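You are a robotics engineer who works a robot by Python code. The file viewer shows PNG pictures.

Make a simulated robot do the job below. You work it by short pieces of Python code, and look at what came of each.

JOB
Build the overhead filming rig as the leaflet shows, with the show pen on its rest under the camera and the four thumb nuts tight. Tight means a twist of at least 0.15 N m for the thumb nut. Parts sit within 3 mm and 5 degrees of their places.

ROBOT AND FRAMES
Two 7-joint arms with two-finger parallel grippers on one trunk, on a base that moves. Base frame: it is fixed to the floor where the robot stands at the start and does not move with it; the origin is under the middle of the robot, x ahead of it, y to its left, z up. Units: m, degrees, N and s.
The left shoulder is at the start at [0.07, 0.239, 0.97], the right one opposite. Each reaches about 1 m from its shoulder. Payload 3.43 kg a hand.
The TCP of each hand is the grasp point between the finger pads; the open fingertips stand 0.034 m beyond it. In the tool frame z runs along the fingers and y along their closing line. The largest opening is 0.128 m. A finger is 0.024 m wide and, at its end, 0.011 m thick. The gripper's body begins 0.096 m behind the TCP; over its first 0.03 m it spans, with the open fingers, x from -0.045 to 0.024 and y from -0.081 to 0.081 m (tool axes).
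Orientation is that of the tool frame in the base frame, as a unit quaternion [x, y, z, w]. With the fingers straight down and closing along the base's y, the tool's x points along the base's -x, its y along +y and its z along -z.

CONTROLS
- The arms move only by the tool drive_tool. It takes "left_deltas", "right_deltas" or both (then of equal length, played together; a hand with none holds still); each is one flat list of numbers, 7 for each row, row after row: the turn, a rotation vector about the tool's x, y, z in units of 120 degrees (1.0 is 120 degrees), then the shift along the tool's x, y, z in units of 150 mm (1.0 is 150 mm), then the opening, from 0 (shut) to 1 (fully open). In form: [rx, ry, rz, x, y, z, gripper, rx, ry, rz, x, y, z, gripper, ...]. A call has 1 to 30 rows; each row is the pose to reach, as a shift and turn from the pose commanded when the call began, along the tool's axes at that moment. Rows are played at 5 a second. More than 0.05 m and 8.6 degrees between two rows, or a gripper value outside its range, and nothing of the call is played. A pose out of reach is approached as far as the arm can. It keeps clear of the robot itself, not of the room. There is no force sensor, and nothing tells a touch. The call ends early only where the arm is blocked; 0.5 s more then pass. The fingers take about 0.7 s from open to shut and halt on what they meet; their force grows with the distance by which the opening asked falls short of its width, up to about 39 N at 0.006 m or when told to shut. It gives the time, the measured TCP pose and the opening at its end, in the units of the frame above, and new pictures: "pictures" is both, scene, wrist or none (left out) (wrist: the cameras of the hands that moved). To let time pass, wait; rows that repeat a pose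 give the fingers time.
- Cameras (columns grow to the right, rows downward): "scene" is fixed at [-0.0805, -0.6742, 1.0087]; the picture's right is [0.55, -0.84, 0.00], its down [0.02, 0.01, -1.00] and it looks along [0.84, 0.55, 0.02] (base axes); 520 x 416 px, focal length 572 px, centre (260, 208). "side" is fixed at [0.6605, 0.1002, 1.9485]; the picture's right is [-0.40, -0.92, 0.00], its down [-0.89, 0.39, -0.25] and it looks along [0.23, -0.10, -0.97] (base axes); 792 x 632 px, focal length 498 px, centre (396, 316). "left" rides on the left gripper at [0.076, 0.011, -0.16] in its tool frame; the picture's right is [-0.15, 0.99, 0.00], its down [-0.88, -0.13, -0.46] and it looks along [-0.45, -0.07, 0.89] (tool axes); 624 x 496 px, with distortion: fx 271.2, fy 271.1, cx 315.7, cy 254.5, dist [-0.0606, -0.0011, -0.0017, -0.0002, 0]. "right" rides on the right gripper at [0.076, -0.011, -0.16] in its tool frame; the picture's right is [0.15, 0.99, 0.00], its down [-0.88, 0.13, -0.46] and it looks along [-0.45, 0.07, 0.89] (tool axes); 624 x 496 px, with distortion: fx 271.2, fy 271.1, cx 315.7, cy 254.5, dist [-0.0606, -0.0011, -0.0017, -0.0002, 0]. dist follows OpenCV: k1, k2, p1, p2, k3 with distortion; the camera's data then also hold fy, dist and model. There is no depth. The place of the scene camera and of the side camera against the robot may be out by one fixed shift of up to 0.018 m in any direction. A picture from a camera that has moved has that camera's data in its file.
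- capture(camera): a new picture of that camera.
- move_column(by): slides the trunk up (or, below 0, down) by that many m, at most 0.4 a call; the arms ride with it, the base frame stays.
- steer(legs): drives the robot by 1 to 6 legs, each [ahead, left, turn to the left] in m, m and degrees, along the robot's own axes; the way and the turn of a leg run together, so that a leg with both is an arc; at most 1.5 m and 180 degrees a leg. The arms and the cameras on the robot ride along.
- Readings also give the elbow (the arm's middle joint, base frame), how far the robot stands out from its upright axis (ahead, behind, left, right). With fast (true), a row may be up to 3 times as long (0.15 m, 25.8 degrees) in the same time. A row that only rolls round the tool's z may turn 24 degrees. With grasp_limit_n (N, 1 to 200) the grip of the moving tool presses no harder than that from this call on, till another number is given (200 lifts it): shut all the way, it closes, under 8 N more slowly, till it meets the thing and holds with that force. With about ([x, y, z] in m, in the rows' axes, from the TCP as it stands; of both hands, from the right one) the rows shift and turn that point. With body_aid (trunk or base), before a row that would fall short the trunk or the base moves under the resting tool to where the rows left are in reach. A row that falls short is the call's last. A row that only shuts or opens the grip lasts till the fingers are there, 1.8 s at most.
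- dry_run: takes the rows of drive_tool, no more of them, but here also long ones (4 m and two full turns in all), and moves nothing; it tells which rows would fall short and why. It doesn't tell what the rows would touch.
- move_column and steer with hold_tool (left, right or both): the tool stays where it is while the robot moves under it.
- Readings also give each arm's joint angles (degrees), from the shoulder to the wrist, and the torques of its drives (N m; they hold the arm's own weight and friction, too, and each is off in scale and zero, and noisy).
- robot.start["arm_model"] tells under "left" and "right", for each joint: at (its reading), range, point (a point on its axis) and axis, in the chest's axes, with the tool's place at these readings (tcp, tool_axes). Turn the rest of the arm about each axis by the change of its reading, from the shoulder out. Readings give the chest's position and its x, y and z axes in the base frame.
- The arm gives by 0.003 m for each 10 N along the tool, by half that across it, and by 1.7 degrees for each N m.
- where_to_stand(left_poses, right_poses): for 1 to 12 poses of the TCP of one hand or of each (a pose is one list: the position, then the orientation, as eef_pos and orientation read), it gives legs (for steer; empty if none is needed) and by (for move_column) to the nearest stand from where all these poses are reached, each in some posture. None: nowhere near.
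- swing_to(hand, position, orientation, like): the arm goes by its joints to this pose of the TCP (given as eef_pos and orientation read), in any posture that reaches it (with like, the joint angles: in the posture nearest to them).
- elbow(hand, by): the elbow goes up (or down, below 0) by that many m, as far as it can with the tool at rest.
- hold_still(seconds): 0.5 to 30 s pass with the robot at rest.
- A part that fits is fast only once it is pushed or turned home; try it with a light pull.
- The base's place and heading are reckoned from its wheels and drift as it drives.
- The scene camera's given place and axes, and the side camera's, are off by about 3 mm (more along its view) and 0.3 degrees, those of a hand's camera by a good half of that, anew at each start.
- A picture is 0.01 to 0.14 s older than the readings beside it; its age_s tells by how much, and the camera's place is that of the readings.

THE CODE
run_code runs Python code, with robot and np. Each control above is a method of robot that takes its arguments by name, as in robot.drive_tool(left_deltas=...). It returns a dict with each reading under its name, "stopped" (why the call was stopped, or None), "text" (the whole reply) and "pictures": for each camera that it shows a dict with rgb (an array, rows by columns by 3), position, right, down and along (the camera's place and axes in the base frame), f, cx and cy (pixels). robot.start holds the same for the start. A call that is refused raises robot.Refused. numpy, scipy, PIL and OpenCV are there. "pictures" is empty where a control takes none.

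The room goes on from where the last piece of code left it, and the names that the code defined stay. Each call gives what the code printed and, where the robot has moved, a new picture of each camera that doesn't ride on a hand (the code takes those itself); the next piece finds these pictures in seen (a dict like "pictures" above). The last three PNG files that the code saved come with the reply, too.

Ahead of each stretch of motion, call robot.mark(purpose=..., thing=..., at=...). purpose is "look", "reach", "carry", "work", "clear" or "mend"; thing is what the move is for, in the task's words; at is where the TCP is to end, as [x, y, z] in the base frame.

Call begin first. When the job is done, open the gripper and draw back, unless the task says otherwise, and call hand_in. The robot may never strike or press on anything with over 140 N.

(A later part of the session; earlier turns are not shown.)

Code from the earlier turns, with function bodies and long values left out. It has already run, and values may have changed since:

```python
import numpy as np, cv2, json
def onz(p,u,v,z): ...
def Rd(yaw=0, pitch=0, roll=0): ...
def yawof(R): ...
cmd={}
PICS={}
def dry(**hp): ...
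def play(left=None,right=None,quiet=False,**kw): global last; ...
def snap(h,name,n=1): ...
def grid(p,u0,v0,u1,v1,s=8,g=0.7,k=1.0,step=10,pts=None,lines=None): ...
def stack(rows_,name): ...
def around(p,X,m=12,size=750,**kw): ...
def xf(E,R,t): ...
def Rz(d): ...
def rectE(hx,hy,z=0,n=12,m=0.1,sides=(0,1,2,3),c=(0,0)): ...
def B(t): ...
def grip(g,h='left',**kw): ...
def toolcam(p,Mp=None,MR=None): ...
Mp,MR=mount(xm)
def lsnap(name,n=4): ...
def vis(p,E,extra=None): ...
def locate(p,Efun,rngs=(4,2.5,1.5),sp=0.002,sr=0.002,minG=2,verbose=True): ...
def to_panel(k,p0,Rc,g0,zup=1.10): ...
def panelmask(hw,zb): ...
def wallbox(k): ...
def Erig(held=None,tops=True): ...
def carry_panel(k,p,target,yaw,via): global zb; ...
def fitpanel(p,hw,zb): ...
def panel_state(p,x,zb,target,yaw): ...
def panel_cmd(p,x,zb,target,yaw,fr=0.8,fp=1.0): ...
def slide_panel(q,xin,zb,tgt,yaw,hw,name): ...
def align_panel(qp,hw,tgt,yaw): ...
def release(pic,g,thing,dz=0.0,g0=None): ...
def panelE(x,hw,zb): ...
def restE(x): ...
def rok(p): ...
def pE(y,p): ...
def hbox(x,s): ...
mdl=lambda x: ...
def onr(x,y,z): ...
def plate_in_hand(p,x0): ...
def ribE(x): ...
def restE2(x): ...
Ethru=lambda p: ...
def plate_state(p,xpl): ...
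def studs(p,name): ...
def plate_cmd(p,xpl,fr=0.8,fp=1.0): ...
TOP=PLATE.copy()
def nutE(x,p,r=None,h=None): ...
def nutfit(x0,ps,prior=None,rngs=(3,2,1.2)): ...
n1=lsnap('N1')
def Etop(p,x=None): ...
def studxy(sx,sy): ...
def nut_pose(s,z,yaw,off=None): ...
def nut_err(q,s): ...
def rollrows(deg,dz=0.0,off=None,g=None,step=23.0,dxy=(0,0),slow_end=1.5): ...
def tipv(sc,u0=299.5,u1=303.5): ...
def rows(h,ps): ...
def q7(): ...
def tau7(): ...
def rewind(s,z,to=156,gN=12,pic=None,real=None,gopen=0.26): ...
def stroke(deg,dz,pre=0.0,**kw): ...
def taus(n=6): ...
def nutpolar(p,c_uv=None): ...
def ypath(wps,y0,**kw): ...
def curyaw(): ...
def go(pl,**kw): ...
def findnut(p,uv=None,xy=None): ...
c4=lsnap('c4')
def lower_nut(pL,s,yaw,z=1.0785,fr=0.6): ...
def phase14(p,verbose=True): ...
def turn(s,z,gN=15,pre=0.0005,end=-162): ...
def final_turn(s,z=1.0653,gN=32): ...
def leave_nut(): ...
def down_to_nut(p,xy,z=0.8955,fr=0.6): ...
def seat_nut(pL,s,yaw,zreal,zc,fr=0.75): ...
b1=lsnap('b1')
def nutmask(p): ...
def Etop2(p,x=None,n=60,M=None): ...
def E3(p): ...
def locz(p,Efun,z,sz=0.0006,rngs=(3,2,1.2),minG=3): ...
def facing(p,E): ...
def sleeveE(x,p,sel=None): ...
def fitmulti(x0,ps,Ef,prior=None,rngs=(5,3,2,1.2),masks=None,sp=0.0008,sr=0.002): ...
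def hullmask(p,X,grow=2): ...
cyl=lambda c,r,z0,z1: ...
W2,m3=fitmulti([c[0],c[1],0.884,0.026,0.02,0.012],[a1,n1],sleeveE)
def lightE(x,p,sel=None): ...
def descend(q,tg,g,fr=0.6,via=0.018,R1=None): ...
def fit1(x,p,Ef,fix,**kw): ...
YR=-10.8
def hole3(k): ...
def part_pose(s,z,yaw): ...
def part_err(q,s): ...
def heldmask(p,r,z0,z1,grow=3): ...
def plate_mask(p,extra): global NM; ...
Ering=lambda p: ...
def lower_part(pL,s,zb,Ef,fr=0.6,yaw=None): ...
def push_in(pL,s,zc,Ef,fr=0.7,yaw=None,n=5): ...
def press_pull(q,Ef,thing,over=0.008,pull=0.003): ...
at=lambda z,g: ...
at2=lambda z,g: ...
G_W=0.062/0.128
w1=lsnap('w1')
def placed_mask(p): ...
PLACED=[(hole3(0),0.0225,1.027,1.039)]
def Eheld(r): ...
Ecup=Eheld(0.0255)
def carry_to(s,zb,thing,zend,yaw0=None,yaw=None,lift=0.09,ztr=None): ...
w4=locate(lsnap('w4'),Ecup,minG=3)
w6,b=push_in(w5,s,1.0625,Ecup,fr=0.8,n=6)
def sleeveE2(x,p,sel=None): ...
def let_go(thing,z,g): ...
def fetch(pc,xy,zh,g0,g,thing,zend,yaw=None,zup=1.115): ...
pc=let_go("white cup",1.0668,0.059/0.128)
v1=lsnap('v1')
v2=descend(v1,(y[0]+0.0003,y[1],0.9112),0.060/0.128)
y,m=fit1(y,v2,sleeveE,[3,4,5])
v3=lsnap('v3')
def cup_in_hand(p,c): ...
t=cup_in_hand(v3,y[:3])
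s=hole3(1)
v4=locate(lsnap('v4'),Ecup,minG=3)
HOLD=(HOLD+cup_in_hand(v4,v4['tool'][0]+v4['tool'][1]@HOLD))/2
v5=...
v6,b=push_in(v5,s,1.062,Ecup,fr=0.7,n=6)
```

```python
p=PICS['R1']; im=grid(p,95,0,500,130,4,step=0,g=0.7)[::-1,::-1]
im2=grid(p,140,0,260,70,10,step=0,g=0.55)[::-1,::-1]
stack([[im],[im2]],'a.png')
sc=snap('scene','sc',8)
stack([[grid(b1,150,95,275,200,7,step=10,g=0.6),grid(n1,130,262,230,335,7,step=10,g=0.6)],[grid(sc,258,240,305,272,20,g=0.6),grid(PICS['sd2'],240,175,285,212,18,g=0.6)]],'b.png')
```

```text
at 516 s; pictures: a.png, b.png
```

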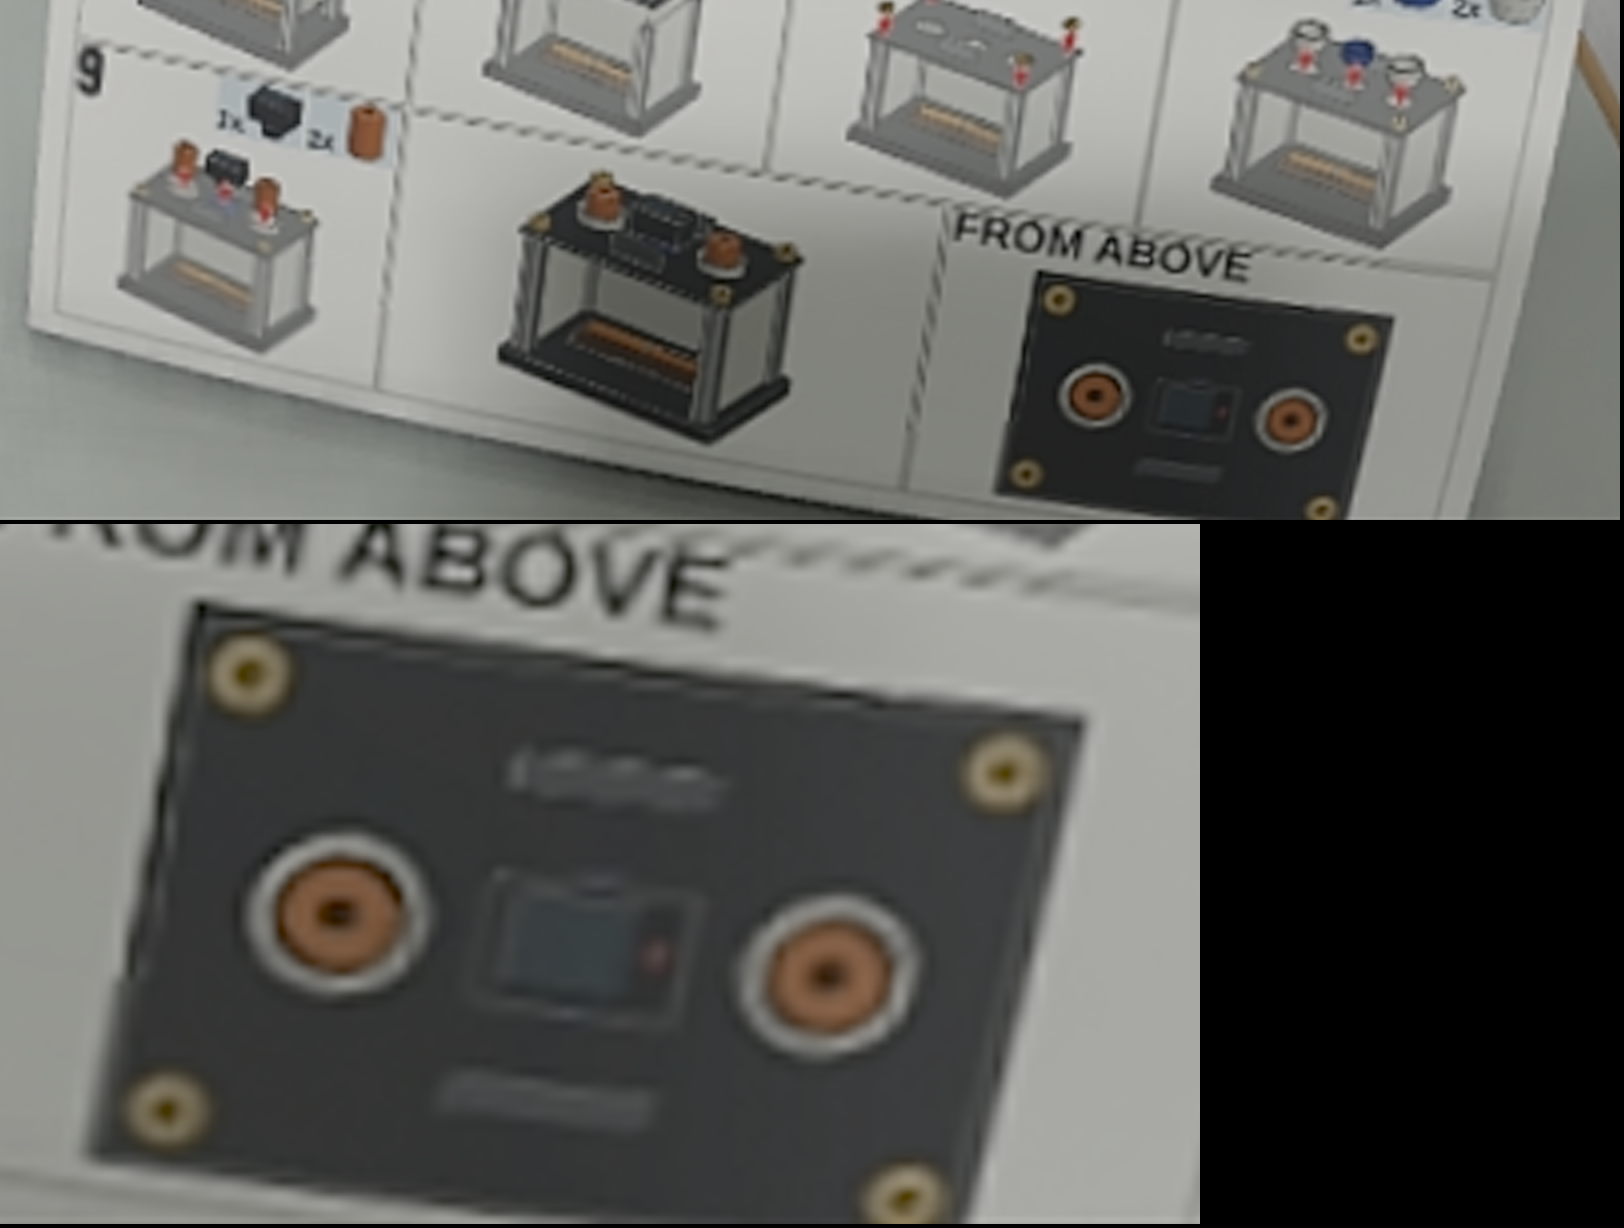

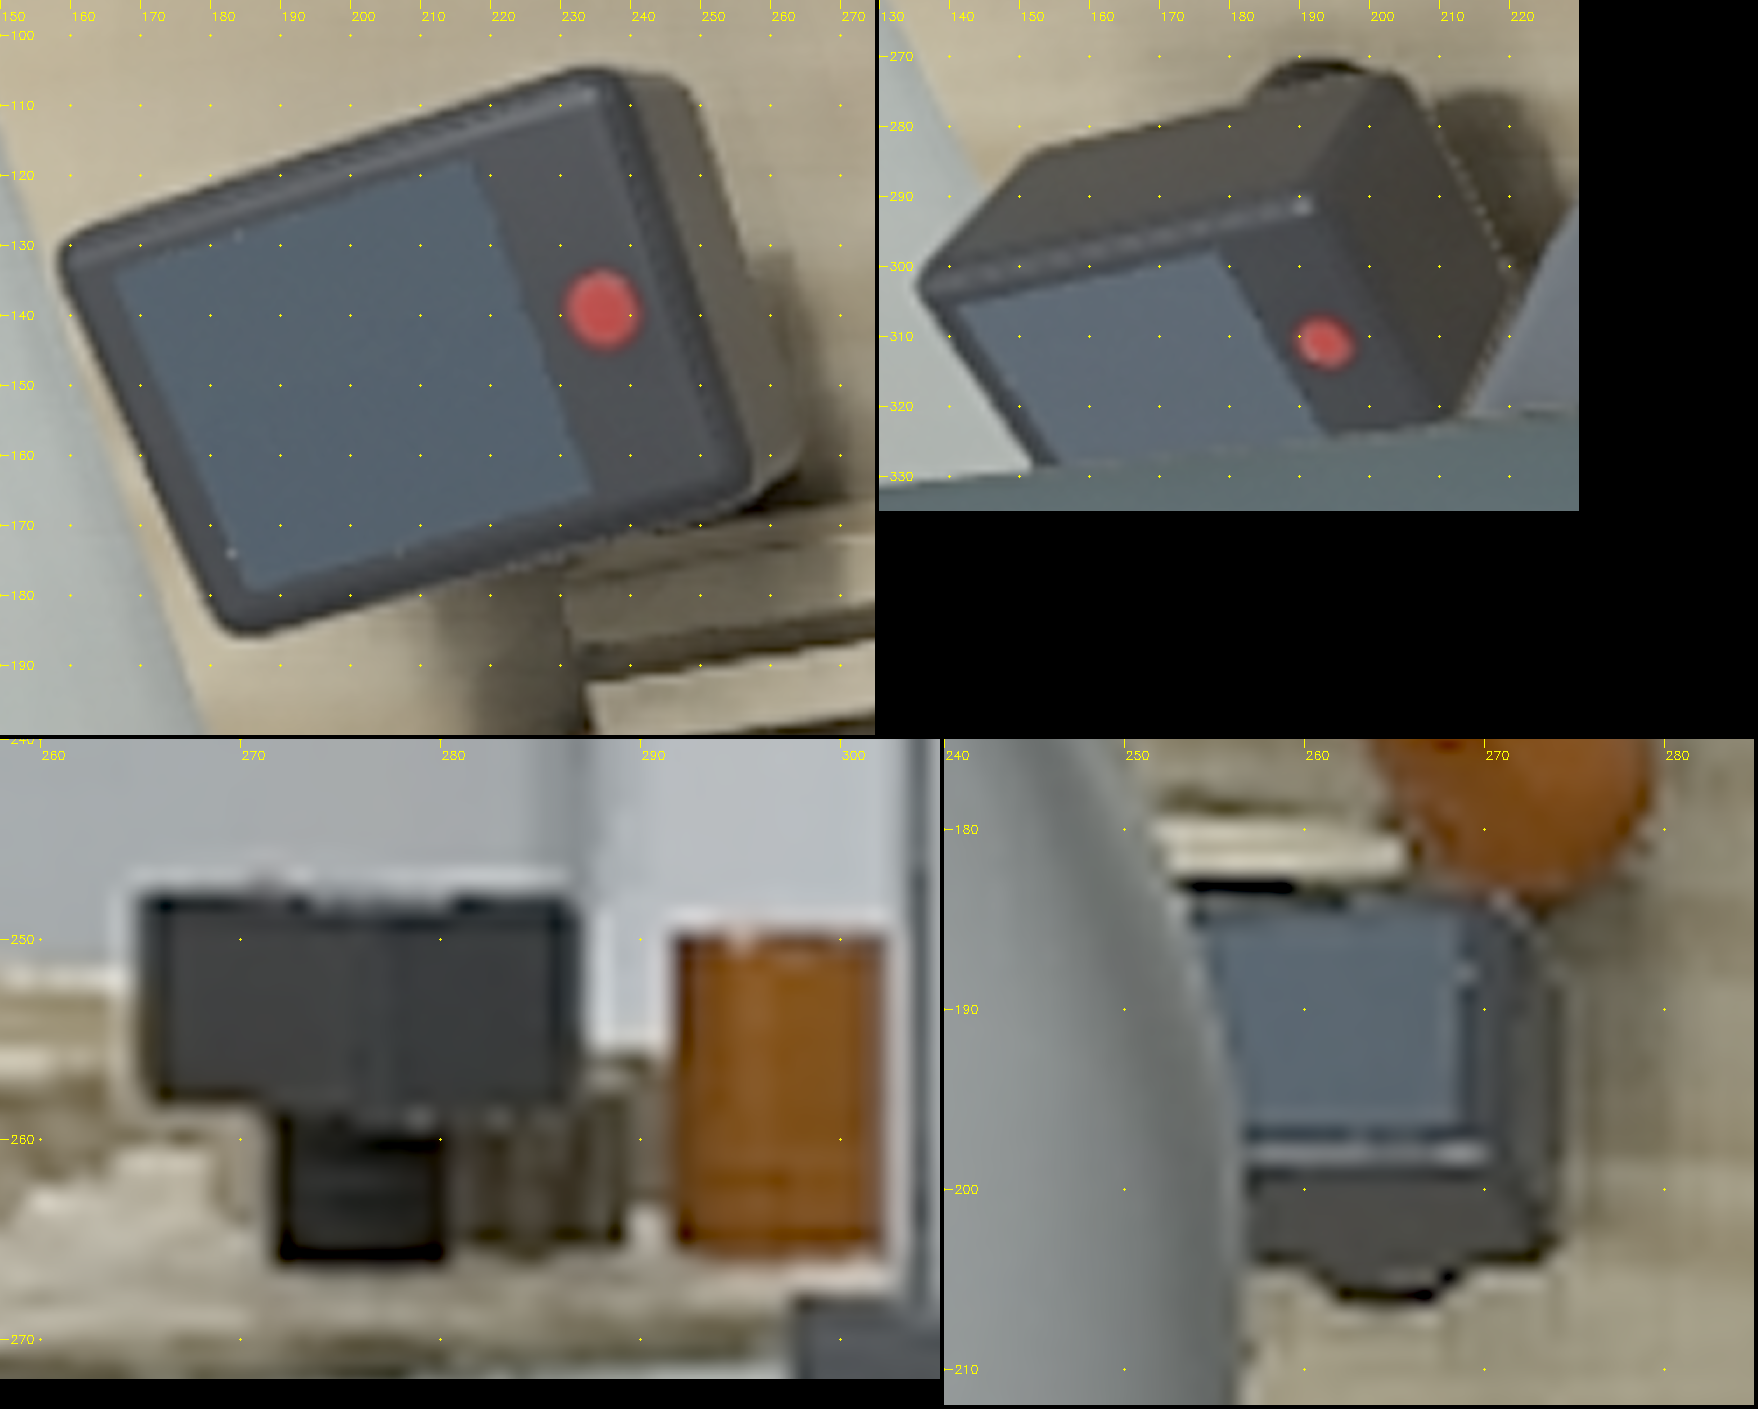

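```python
p=PICS['R1']
def boost(im): 
    f=im.astype(float); g_=f.mean(2,keepdims=True); return np.clip(g_+(f-g_)*3,0,255).astype(np.uint8)
ims=[boost(grid(p,305,50,365,95,12,step=0,g=0.5)[::-1,::-1]),boost(grid(c4,20,45,120,115,8,step=0,g=0.5))]
zt=0.910
pts=np.array([onz(b1,u,v,zt) for u,v in ((166.3,133.6),(217,117.8),(234.8,164.8),(185.7,179.8),(236,139))]); print(pts.round(4))
def camE(x,p,sel=None):
    """a,l,ztop,yaw, screen: centre y, half x, half y; body half x, half y, height"""
    R_=Rz(x[3]); c=np.array(x[:3])
    S=xf(rectE(x[5],x[6],0,10,0.12),R_,c+R_@np.array([0,x[4],0]))
    r=0.0025
    T_=xf(rectE(x[7],x[8],0,12,0.12),R_,c); Bm=T_.copy(); Bm[:,2]-=x[9]
    out=[]
    for E,zs in((T_,-1),(Bm,1)):       # outline of edges rounded by r
        nr=np.cross(E[:,3:],[0,0,1]); C=E[:,:3]-nr*r+[0,0,zs*r]; d=C-p['position']; n=np.cross(E[:,3:],d); n/=np.linalg.norm(n,axis=1)[:,None]
        n*=np.sign((n*(nr+[0,0,-zs*1.0])).sum(1))[:,None]; F=E.copy(); F[:,:3]=C+n*r; out.append(F)
    E=np.vstack([S]+out)
    if sel is None: return np.r_[np.ones(len(S),bool),facing(p,T_)<-0.002,facing(p,Bm)>0.004]&vis(p,E)
    return E[sel]
ctr=pts[:4].mean(0); d=pts[1]+pts[2]-pts[0]-pts[3]; yw=np.degrees(np.arctan2(-d[0],d[1])); print(ctr,yw)
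x0=[ctr[0],ctr[1]+0.005,zt,yw,-0.005,0.016,0.02,0.02,0.03,0.03]
CAM,m=fitmulti(x0,[b1,n1,w1],camE,rngs=(4,3,2,1.2))
stack([ims,[around(p,E[:,:3],m=6,size=500,step=0,g=0.6) for p,E in m]],'a.png')
```

```text
[[ 0.2456 -0.46    0.91  ]
 [ 0.2434 -0.4241  0.91  ]
 [ 0.2732 -0.4216  0.91  ]
 [ 0.2763 -0.4584  0.91  ]
 [ 0.2578 -0.4159  0.91  ]]
[ 0.2596 -0.441   0.91  ] 4.131673774765891
[83/88 med 0.10] [48/50 med 0.19] [16/20 med 0.17] 
 sd [0.0008 0.0009 0.0014 0.1245 0.0001 0.0001 0.0001 0.0002 0.0002 0.0004 0.0007 0.0005 0.0006 0.0006 0.0006 0.0006 0.0006 0.0005 0.0007]
[ 0.2589 -0.435   0.9149  3.9945 -0.0044  0.0148  0.0178  0.0194  0.028   0.0316] [-0.3 -0.5 -0.4 -0.1  0.5  0.2  0.5  0.   0.3]
at 516 s; pictures: a.png
```

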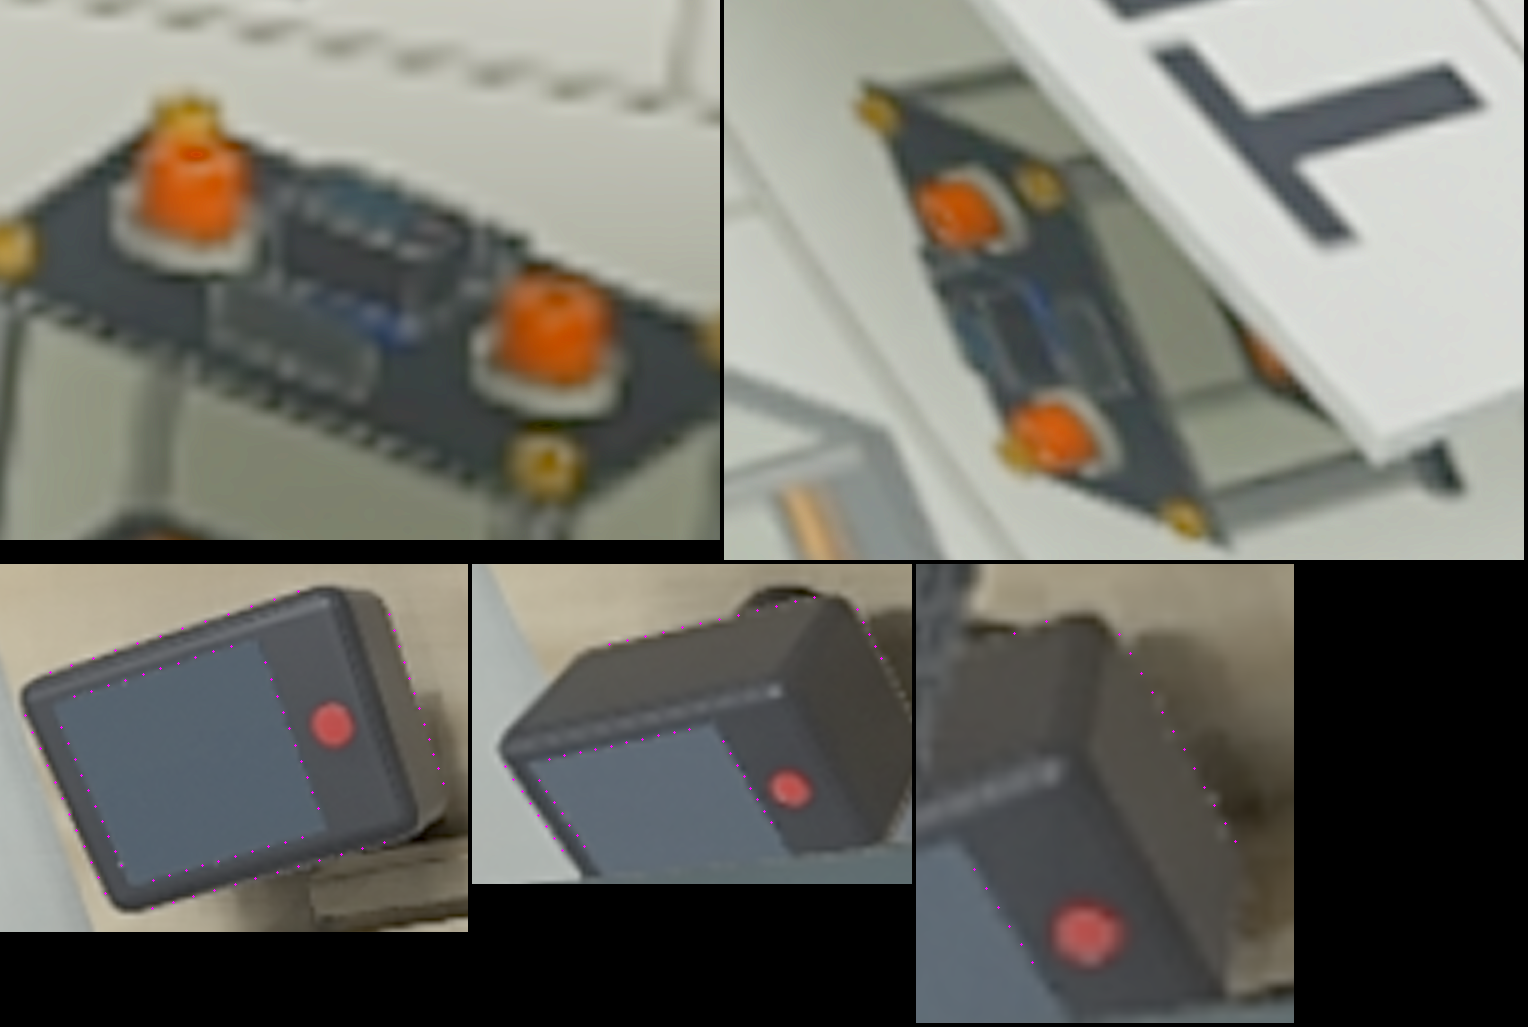

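```python
pc=let_go("white cup",1.0652,0.059/0.128)
PLACED.append((hole3(1),0.0255,1.027,1.039))
G_C=0.054/0.128; YC=CAM[3]-90
y0=curyaw()
robot.mark(purpose="reach",thing="camera",at=B((CAM[0],CAM[1],0.93)))
pl=ypath([((pc[0],pc[1],1.112),y0,0.059/0.128),((0.272,-0.53,1.105),y0-38,G_C),((CAM[0],CAM[1]-0.006,1.02),YC+6,G_C),((CAM[0],CAM[1],0.972),YC,G_C)],y0,v=0.042,w=8.4,blend=0.025)
print(len(pl)); dry(left=pl); go(pl)
k1=lsnap('k1')
CAM,m=fitmulti(CAM,[k1,b1,n1,w1],camE,rngs=(4,3,2,1.2))
q=m[0][0]; print('in tool',(q['tool'][1].T@(CAM[:3]-q['tool'][0])*1000).round(1),yawof(q['tool'][1]))
stack([[around(q,m[0][1][:,:3],m=70,size=900,g=0.7)]],'a.png')
```

```text
13
every row is in reach
t=519.7 left cmd [ 0.2589 -0.435   0.972 ] err mm [0.7 0.6 1. ] rot [0.13 0.45 0.28] w 0.0543 
   q [86.4, 52.8, -93.3, 99.2, 87.0, -84.5, -38.9] tau [24.81, -1.18, 11.93, 0.47, -0.24, 0.18, 0.18] elbow [ 0.007 -0.21   1.246]
[71/88 med 0.19] [84/88 med 0.10] [48/50 med 0.21] [15/19 med 0.13] 
 sd [0.0005 0.0007 0.0012 0.1062 0.0001 0.0001 0.0001 0.0001 0.0002 0.0004 0.0006 0.0004 0.0006 0.0005 0.0004 0.0005 0.0006 0.0005 0.0006 0.0006 0.0005 0.0007]
[ 0.2592 -0.4352  0.9146  3.917  -0.0044  0.0149  0.0178  0.0195  0.0282  0.0315] [-0.1 -0.3 -0.6 -0.1 -0.4  0.1 -0.2  0.6  0.3  0.4  0.   0.3]
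in tool [-1.3  0.2 57.4] -85.78452147672591
at 520 s; pictures: scene, side, a.png
```

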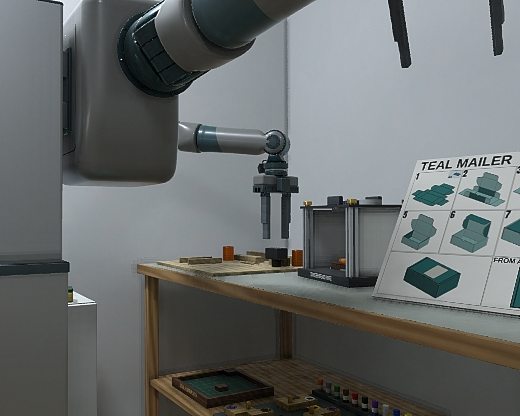

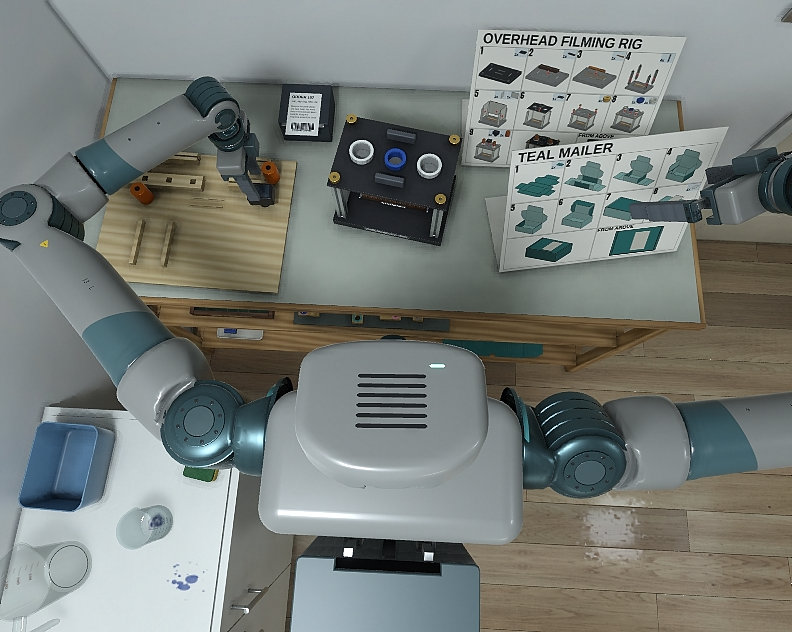

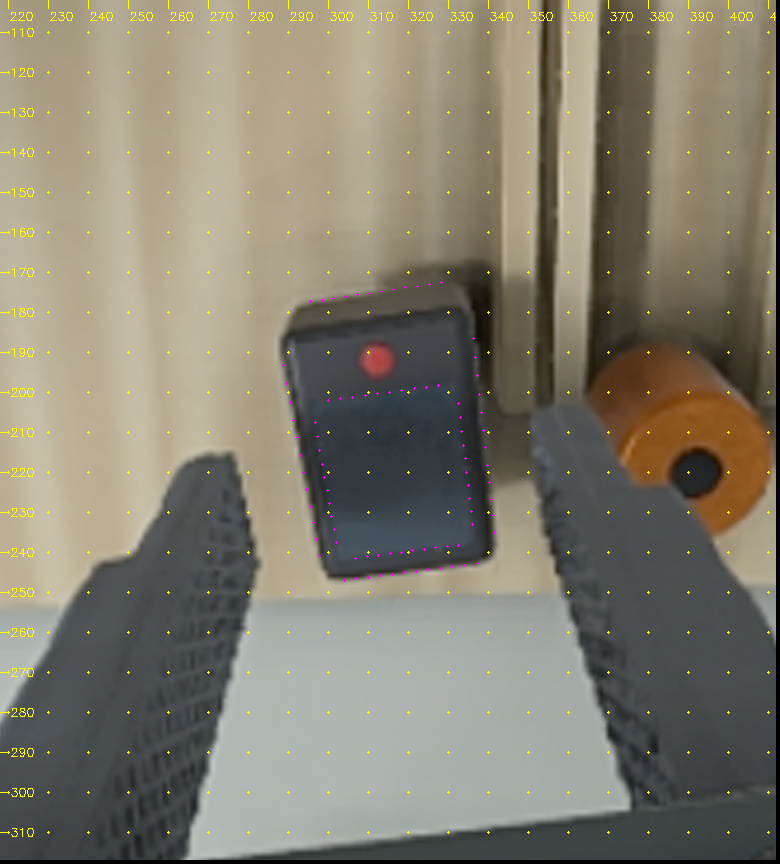

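```python
k2=descend(q,(CAM[0],CAM[1],0.928),0.050/0.128,R1=Rd(CAM[3]-90))
def cam_in_hand(p,x):
    x=np.array(x,float); y,m=fitmulti(x,[p],camE,prior=lambda y:(y-x)[4:]/5e-5,sp=1e-5,rngs=(3,2,1.2))
    t=p['tool'][1].T@(y[:3]-p['tool'][0]); print('in tool',(t*1000).round(2),'yaw rel',round((y[3]-yawof(p['tool'][1])+180)%360-180,2),'tool z',p['tool'][0][2].round(4)); return y,t,m
y,t,m=cam_in_hand(k2,CAM)
if abs(t[1])<0.002 and abs(t[0])<0.004:
    grip(0.0,grasp_limit_n=28); k3=lsnap('k3'); y,t,m=cam_in_hand(k3,y)
stack([[around(m[0][0],m[0][1][:,:3],m=30,size=800,g=0.7),grid(snap('scene','sc',8),255,225,305,272,14,g=0.6)]],'a.png')
```

```text
t=521.1 left cmd [ 0.2592 -0.4352  0.928 ] err mm [ 0.7 -1.1  0.9] rot [ 0.36 -0.07 -0.31] w 0.0499 
   q [83.0, 51.9, -95.2, 98.3, 83.8, -80.2, -38.9] tau [24.93, 0.7, 11.76, 0.15, -0.26, 0.15, 0.15] elbow [ 0.009 -0.216  1.227]
[64/81 med 0.17] 
 sd [0.0001 0.0002 0.0003 0.1918 0.     0.     0.     0.     0.     0.     0.     0.     0.    ]
[ 0.259  -0.4353  0.9138  4.0664 -0.0044  0.0149  0.0178  0.0194  0.0282  0.0315] [ 0.  0. -0.]
in tool [ 0.75 -0.86 14.75] yaw rel 90.41 tool z 0.9286
t=522.3 left cmd [ 0.2592 -0.4352  0.928 ] err mm [0.1 0.2 1.4] rot [ 0.2  -0.11 -0.31] w 0.0396 
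   q [83.0, 52.1, -95.1, 98.4, 83.7, -80.1, -38.9] tau [26.12, 0.8, 11.76, -0.07, -0.11, 0.2, 0.11] elbow [ 0.007 -0.215  1.228]
[41/59 med 0.17] 
 sd [0.0001 0.0002 0.0004 0.2782 0.     0.     0.     0.     0.     0.     0.     0.     0.    ]
[ 0.2603 -0.4347  0.9143  4.194  -0.0044  0.0149  0.0178  0.0194  0.0282  0.0315] [ 0. -0.  0.]
in tool [ 0.16  0.05 14.84] yaw rel 90.44 tool z 0.9292
at 522 s; pictures: scene, side, a.png
```

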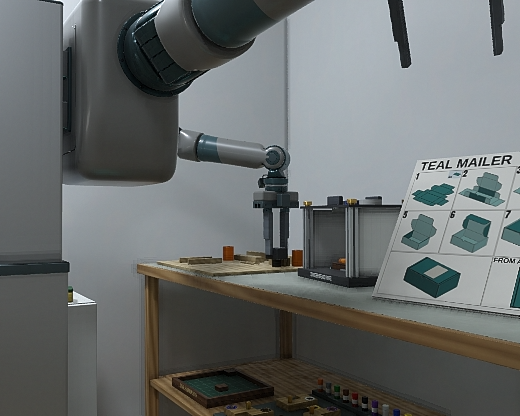

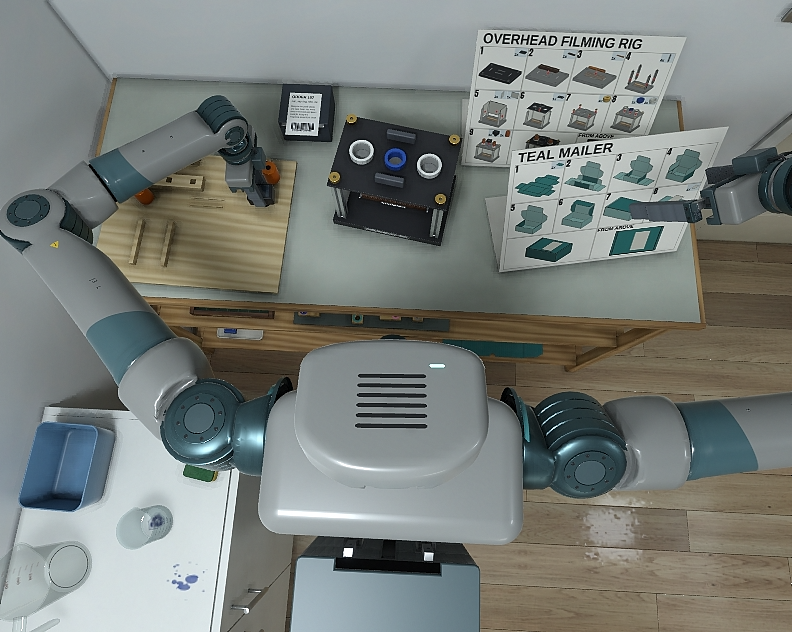

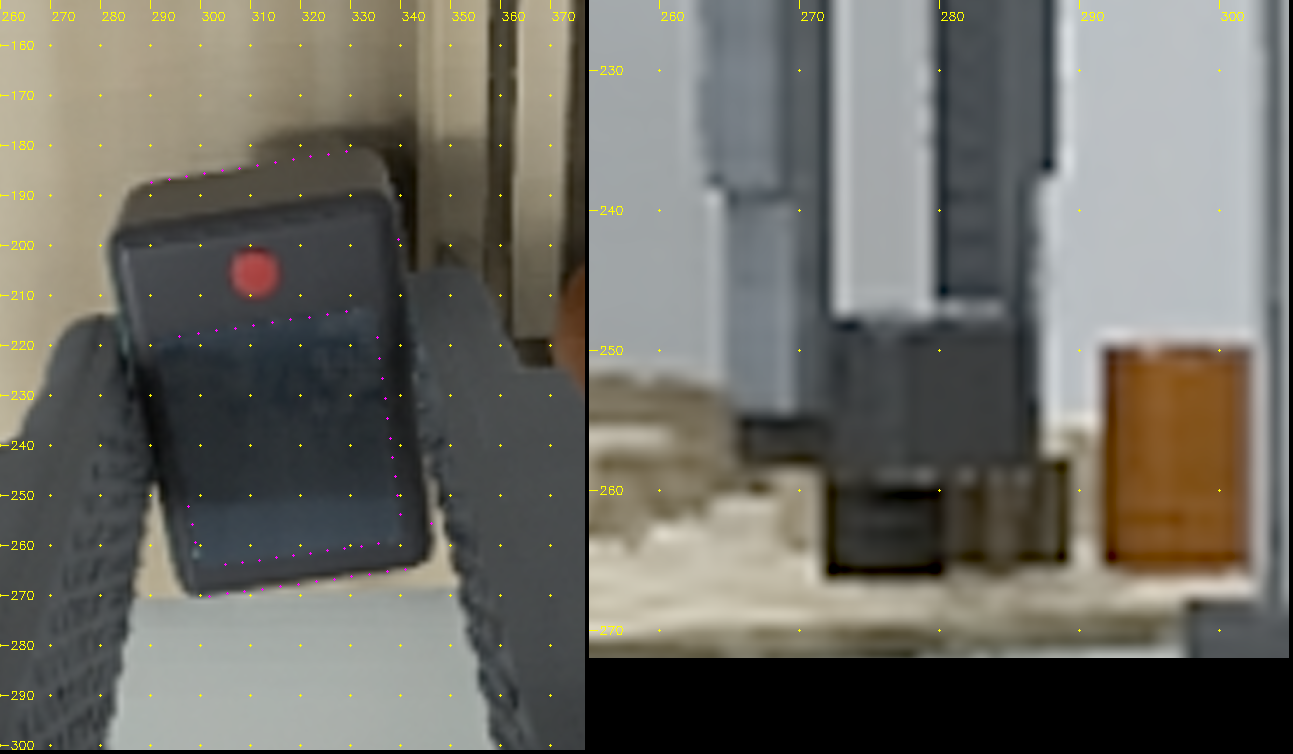

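```python
HOLD=np.array([0.0002,0.0,0.0148]); HH=0.0563; YK=TOP[3]+180-90.2
yR,_=fit1([*hole3(0),1.039,0.022,0.0157,0.012],w4,sleeveE,[2,3,4,5]); print((yR[:2]-hole3(0))*1000)
yR,_=fit1([*hole3(0),1.039,0.022,0.0157,0.012],v4,sleeveE,[2,3,4,5],masks=[heldmask(v4,0.0255,0.025,0.05)]); print((yR[:2]-hole3(0))*1000)
s=hole3(0)
p0,Rc,g=cmd['left']; P1,R1=part_pose(s,1.133,YK); y0=curyaw(); print(y0,YK)
robot.mark(purpose="carry",thing="camera",at=B((P1[0],P1[1],1.086)))
pl=ypath([(p0+[0,0,0.10],y0+8,0),((0.266,-0.53,1.142),y0+75,0),((P1[0],P1[1]+0.012,1.142),YK-4,0),(P1,YK,0)],y0,v=0.04,w=8.0,blend=0.03)
print(len(pl)); dry(left=pl); go(pl)
def cammask(p):
    tc=toolcam(p,Mp,MR); return heldmask(p,0.015,0.04,0.072)|hullmask(tc,np.array([(x,y,z) for x in(-0.029,0.029) for y in(-0.02,0.02) for z in(0.0145,0.047)]),3)
Ecam=lambda p:Etop2(p,M=plate_mask(p,cammask(p))|placed_mask(p))
k4=locate(lsnap('k4'),Ecam,minG=3); part_err(k4,s)
stack([[grid(k4,150,20,500,330,3,pts=k4['E'][:,:3],step=20)]],'a.png')
```

```text
[36/41 med 0.09] 
 sd [0.0001 0.0001 0.0001 0.0001 0.0001 0.0001 0.     0.     0.    ]
[ 0.2795 -0.7475  1.039   0.022   0.0157  0.012 ] [ 0. -0.  0.]
in tool [-0.88 71.96 70.09] tool z 1.1091
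[0.1137 0.3217]
[30/33 med 0.09] 
 sd [0.0001 0.0001 0.0001 0.0001 0.0001 0.0001 0.     0.     0.    ]
[ 0.2793 -0.748   1.039   0.022   0.0158  0.012 ] [ 0. -0. -0.]
in tool [  0.06 -71.36  64.63] tool z 1.1036
[-0.1278 -0.2011]
-86.08304612087666 78.96999999999998
24
every row is in reach
t=527.7 left cmd [ 0.2794 -0.7476  1.133 ] err mm [-3.2 -0.8  0.5] rot [ 0.06 -0.48 -0.2 ] w 0.0396 
   q [104.9, 16.9, -95.7, 87.5, 103.7, -89.0, 148.8] tau [30.68, -1.21, 11.95, -2.62, -0.23, 0.23, 0.15] elbow [ 0.126 -0.441  1.369]
[147/151 med 0.10] 
 sd [0.0002 0.0002 0.0001 0.0011 0.0017 0.0006]
tool [ 0.2771 -0.7481  1.1338] d mm [0.8 1.  1.4] deg [ 0.03 -0.05 -0.04] | vs cmd [-2.4 -0.5  0.8] [ 0.1  -0.55 -0.25]
bottom vs hole mm [-1.67 -0.38] z 1.0627 tilt deg [0.55 0.1 ] yaw 78.7
at 528 s; pictures: scene, side, a.png
```

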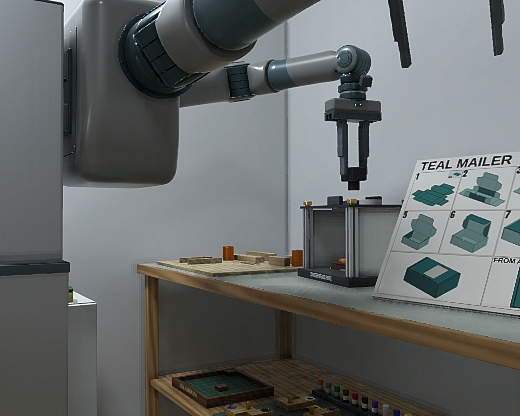

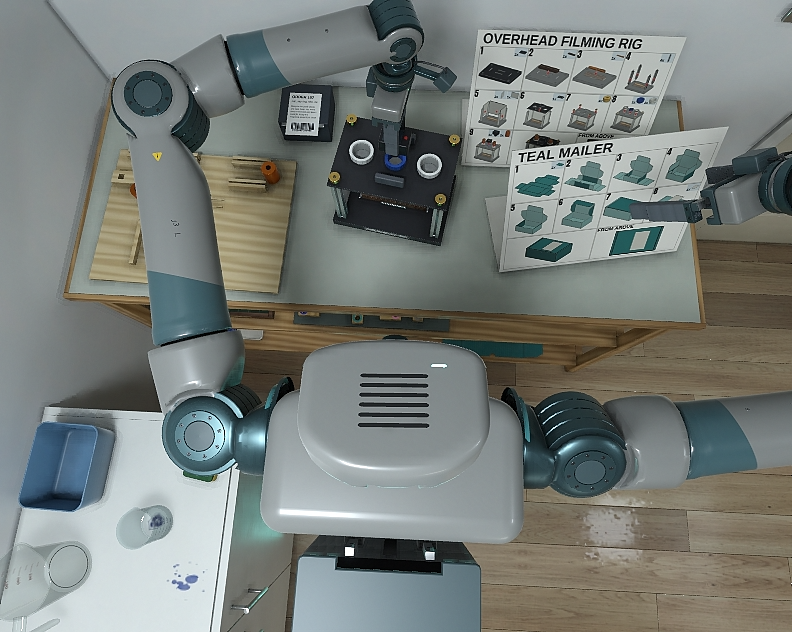

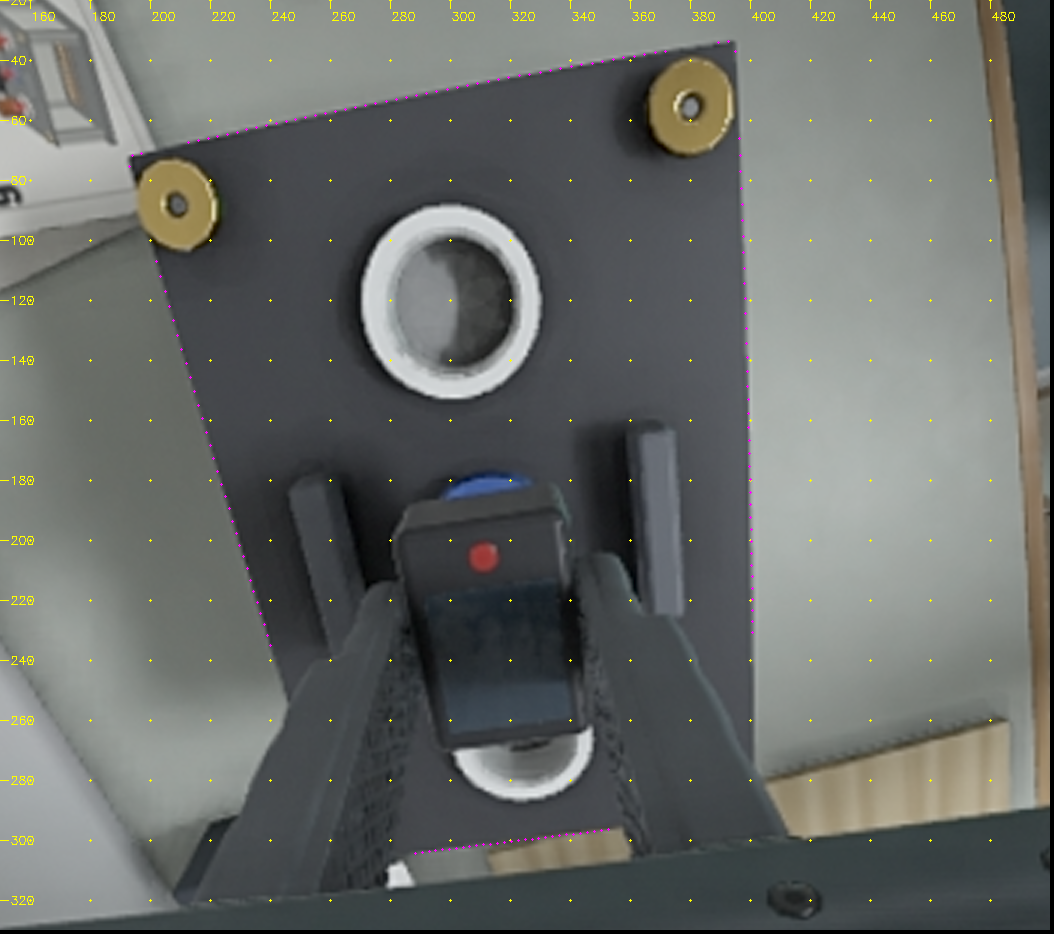

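```python
k5,b=lower_part(k4,s,1.0425,Ecam,yaw=YK)
c=k5['tool'][0]+k5['tool'][1]@HOLD
y,t,m=cam_in_hand(k5,np.r_[c,YK+90.2,CAM[4:]])
stack([[around(m[0][0],m[0][1][:,:3],m=25,size=700,g=0.6),grid(snap('scene','sc',8),330,170,380,212,16,g=0.6)]],'a.png')
```

```text
t=528.8 left cmd [ 0.2794 -0.7476  1.1136] err mm [ 0.4 -0.5 -0.2] rot [ 0.32  0.04 -0.2 ] w 0.0396 
   q [103.3, 16.6, -96.4, 87.2, 102.6, -88.3, 148.6] tau [30.96, -0.89, 12.24, -2.99, -0.06, 0.27, 0.15] elbow [ 0.127 -0.44   1.357]
[122/122 med 0.10] 
 sd [0.0002 0.0002 0.0001 0.0015 0.0018 0.0005]
tool [ 0.2794 -0.7485  1.1143] d mm [0.2 0.3 1. ] deg [ 0.05 -0.07  0.07] | vs cmd [-0.1 -0.9  0.7] [ 0.52 -0.08 -0.21]
bottom vs hole mm [ 0.04 -0.22] z 1.0432 tilt deg [0.08 0.52] yaw 78.8
[51/61 med 0.21] 
 sd [0.0001 0.0002 0.0004 0.2709 0.     0.     0.     0.     0.     0.     0.     0.     0.    ]
[  0.2794  -0.7483   1.0995 169.3203  -0.0044   0.0149   0.0178   0.0195   0.0282   0.0315] [ 0. -0. -0.]
in tool [-0.02 -0.03 14.85] yaw rel 90.56 tool z 1.1143
at 529 s; pictures: scene, side, a.png
```

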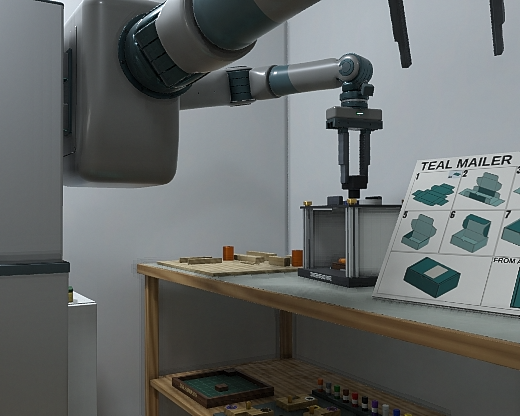

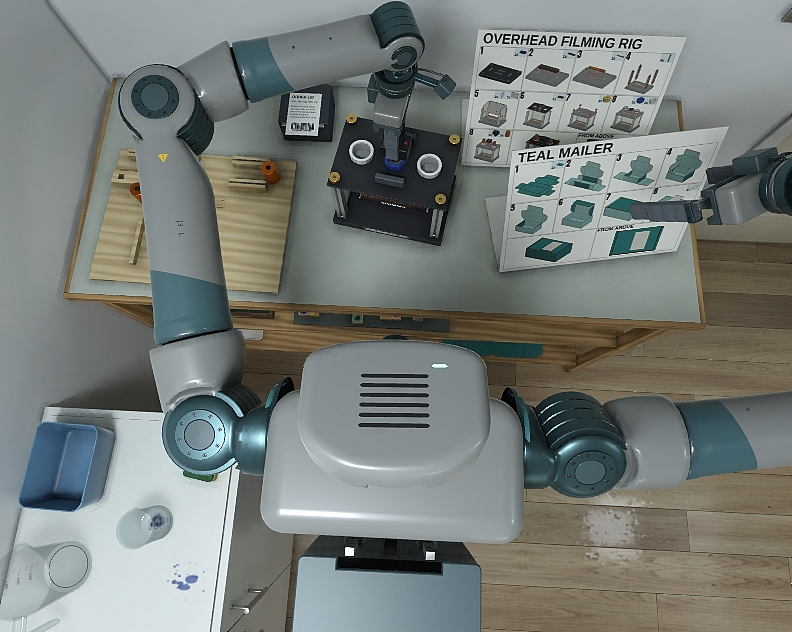

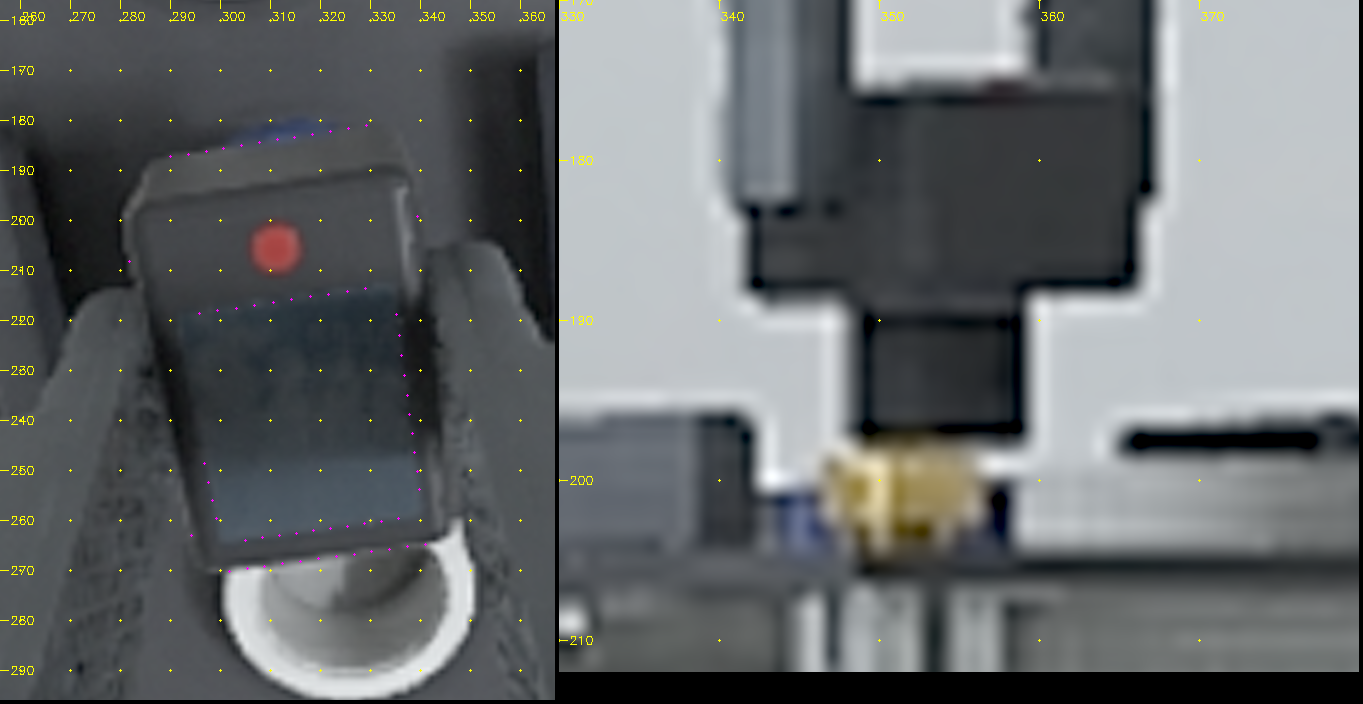

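```python
k6,b=push_in(k5,s,1.0835,Ecam,fr=0.6,yaw=YK,n=7)
sA=snap('scene','scA',8)
if k6['tool'][0][2]<1.0885:
    robot.mark(purpose="work",thing="camera",at=B((s[0],s[1],1.086)))
    p0,Rc,g=cmd['left']; p0=p0.copy(); z1=k6['tool'][0][2]
    play(left=[at(z1-0.0055,0),at(z1-0.008,0)])
    k7=locate(lsnap('k7'),Ecam,minG=3); print(z1,k7['tool'][0][2])
    y,t,m=cam_in_hand(k7,np.r_[k7['tool'][0]+k7['tool'][1]@HOLD,YK+90.2,CAM[4:]])
stack([[grid(sA,330,175,380,212,16,g=0.6),grid(snap('scene','sc',8),330,175,380,212,16,g=0.6)]],'a.png')
```

```text
t=531.0 left cmd [ 0.2794 -0.7476  1.0835] err mm [0.8 0.3 3.4] rot [-0.25  0.05  0.36] w 0.0396 
   q [100.9, 16.9, -97.0, 87.8, 100.6, -86.4, 149.4] tau [24.88, -2.18, 7.88, -1.13, 0.14, 0.46, 0.19] elbow [ 0.133 -0.44   1.34 ]
[117/117 med 0.10] 
 sd [0.0002 0.0001 0.0001 0.0015 0.0018 0.0005]
tool [ 0.2802 -0.7484  1.0876] d mm [ 0.5 -0.   1.1] deg [-0.02 -0.01 -0.02] | vs cmd [ 0.8 -0.8  4.1] [-0.18 -0.01  0.26]
bottom vs hole mm [ 0.82 -1.01] z 1.0165 tilt deg [ 0.01 -0.18] yaw 79.2
t=531.6 left cmd [ 0.2794 -0.7476  1.0796] err mm [0.7 0.2 7.2] rot [-0.32 -0.04  0.36] w 0.0396 
   q [100.8, 16.9, -96.9, 87.8, 100.5, -86.3, 149.4] tau [20.29, -3.97, 4.98, -0.33, 0.33, 0.32, 0.08] elbow [ 0.133 -0.437  1.34 ]
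[117/117 med 0.10] 
 sd [0.0002 0.0001 0.0001 0.0015 0.0018 0.0005]
tool [ 0.2801 -0.7483  1.0876] d mm [0.5 0.  1.1] deg [-0.04 -0.02 -0.03] | vs cmd [ 0.7 -0.7  8. ] [-0.26 -0.08  0.27]
1.0875976950539208 1.0875893958284144
[44/61 med 0.24] 
 sd [0.0001 0.0002 0.0004 0.2512 0.     0.     0.     0.     0.     0.     0.     0.     0.    ]
[  0.2801  -0.7487   1.0734 169.9043  -0.0044   0.0149   0.0178   0.0195   0.0282   0.0315] [ 0. -0.  0.]
in tool [ 0.33 -0.03 14.21] yaw rel 90.66 tool z 1.0876
at 532 s; pictures: scene, side, a.png
```

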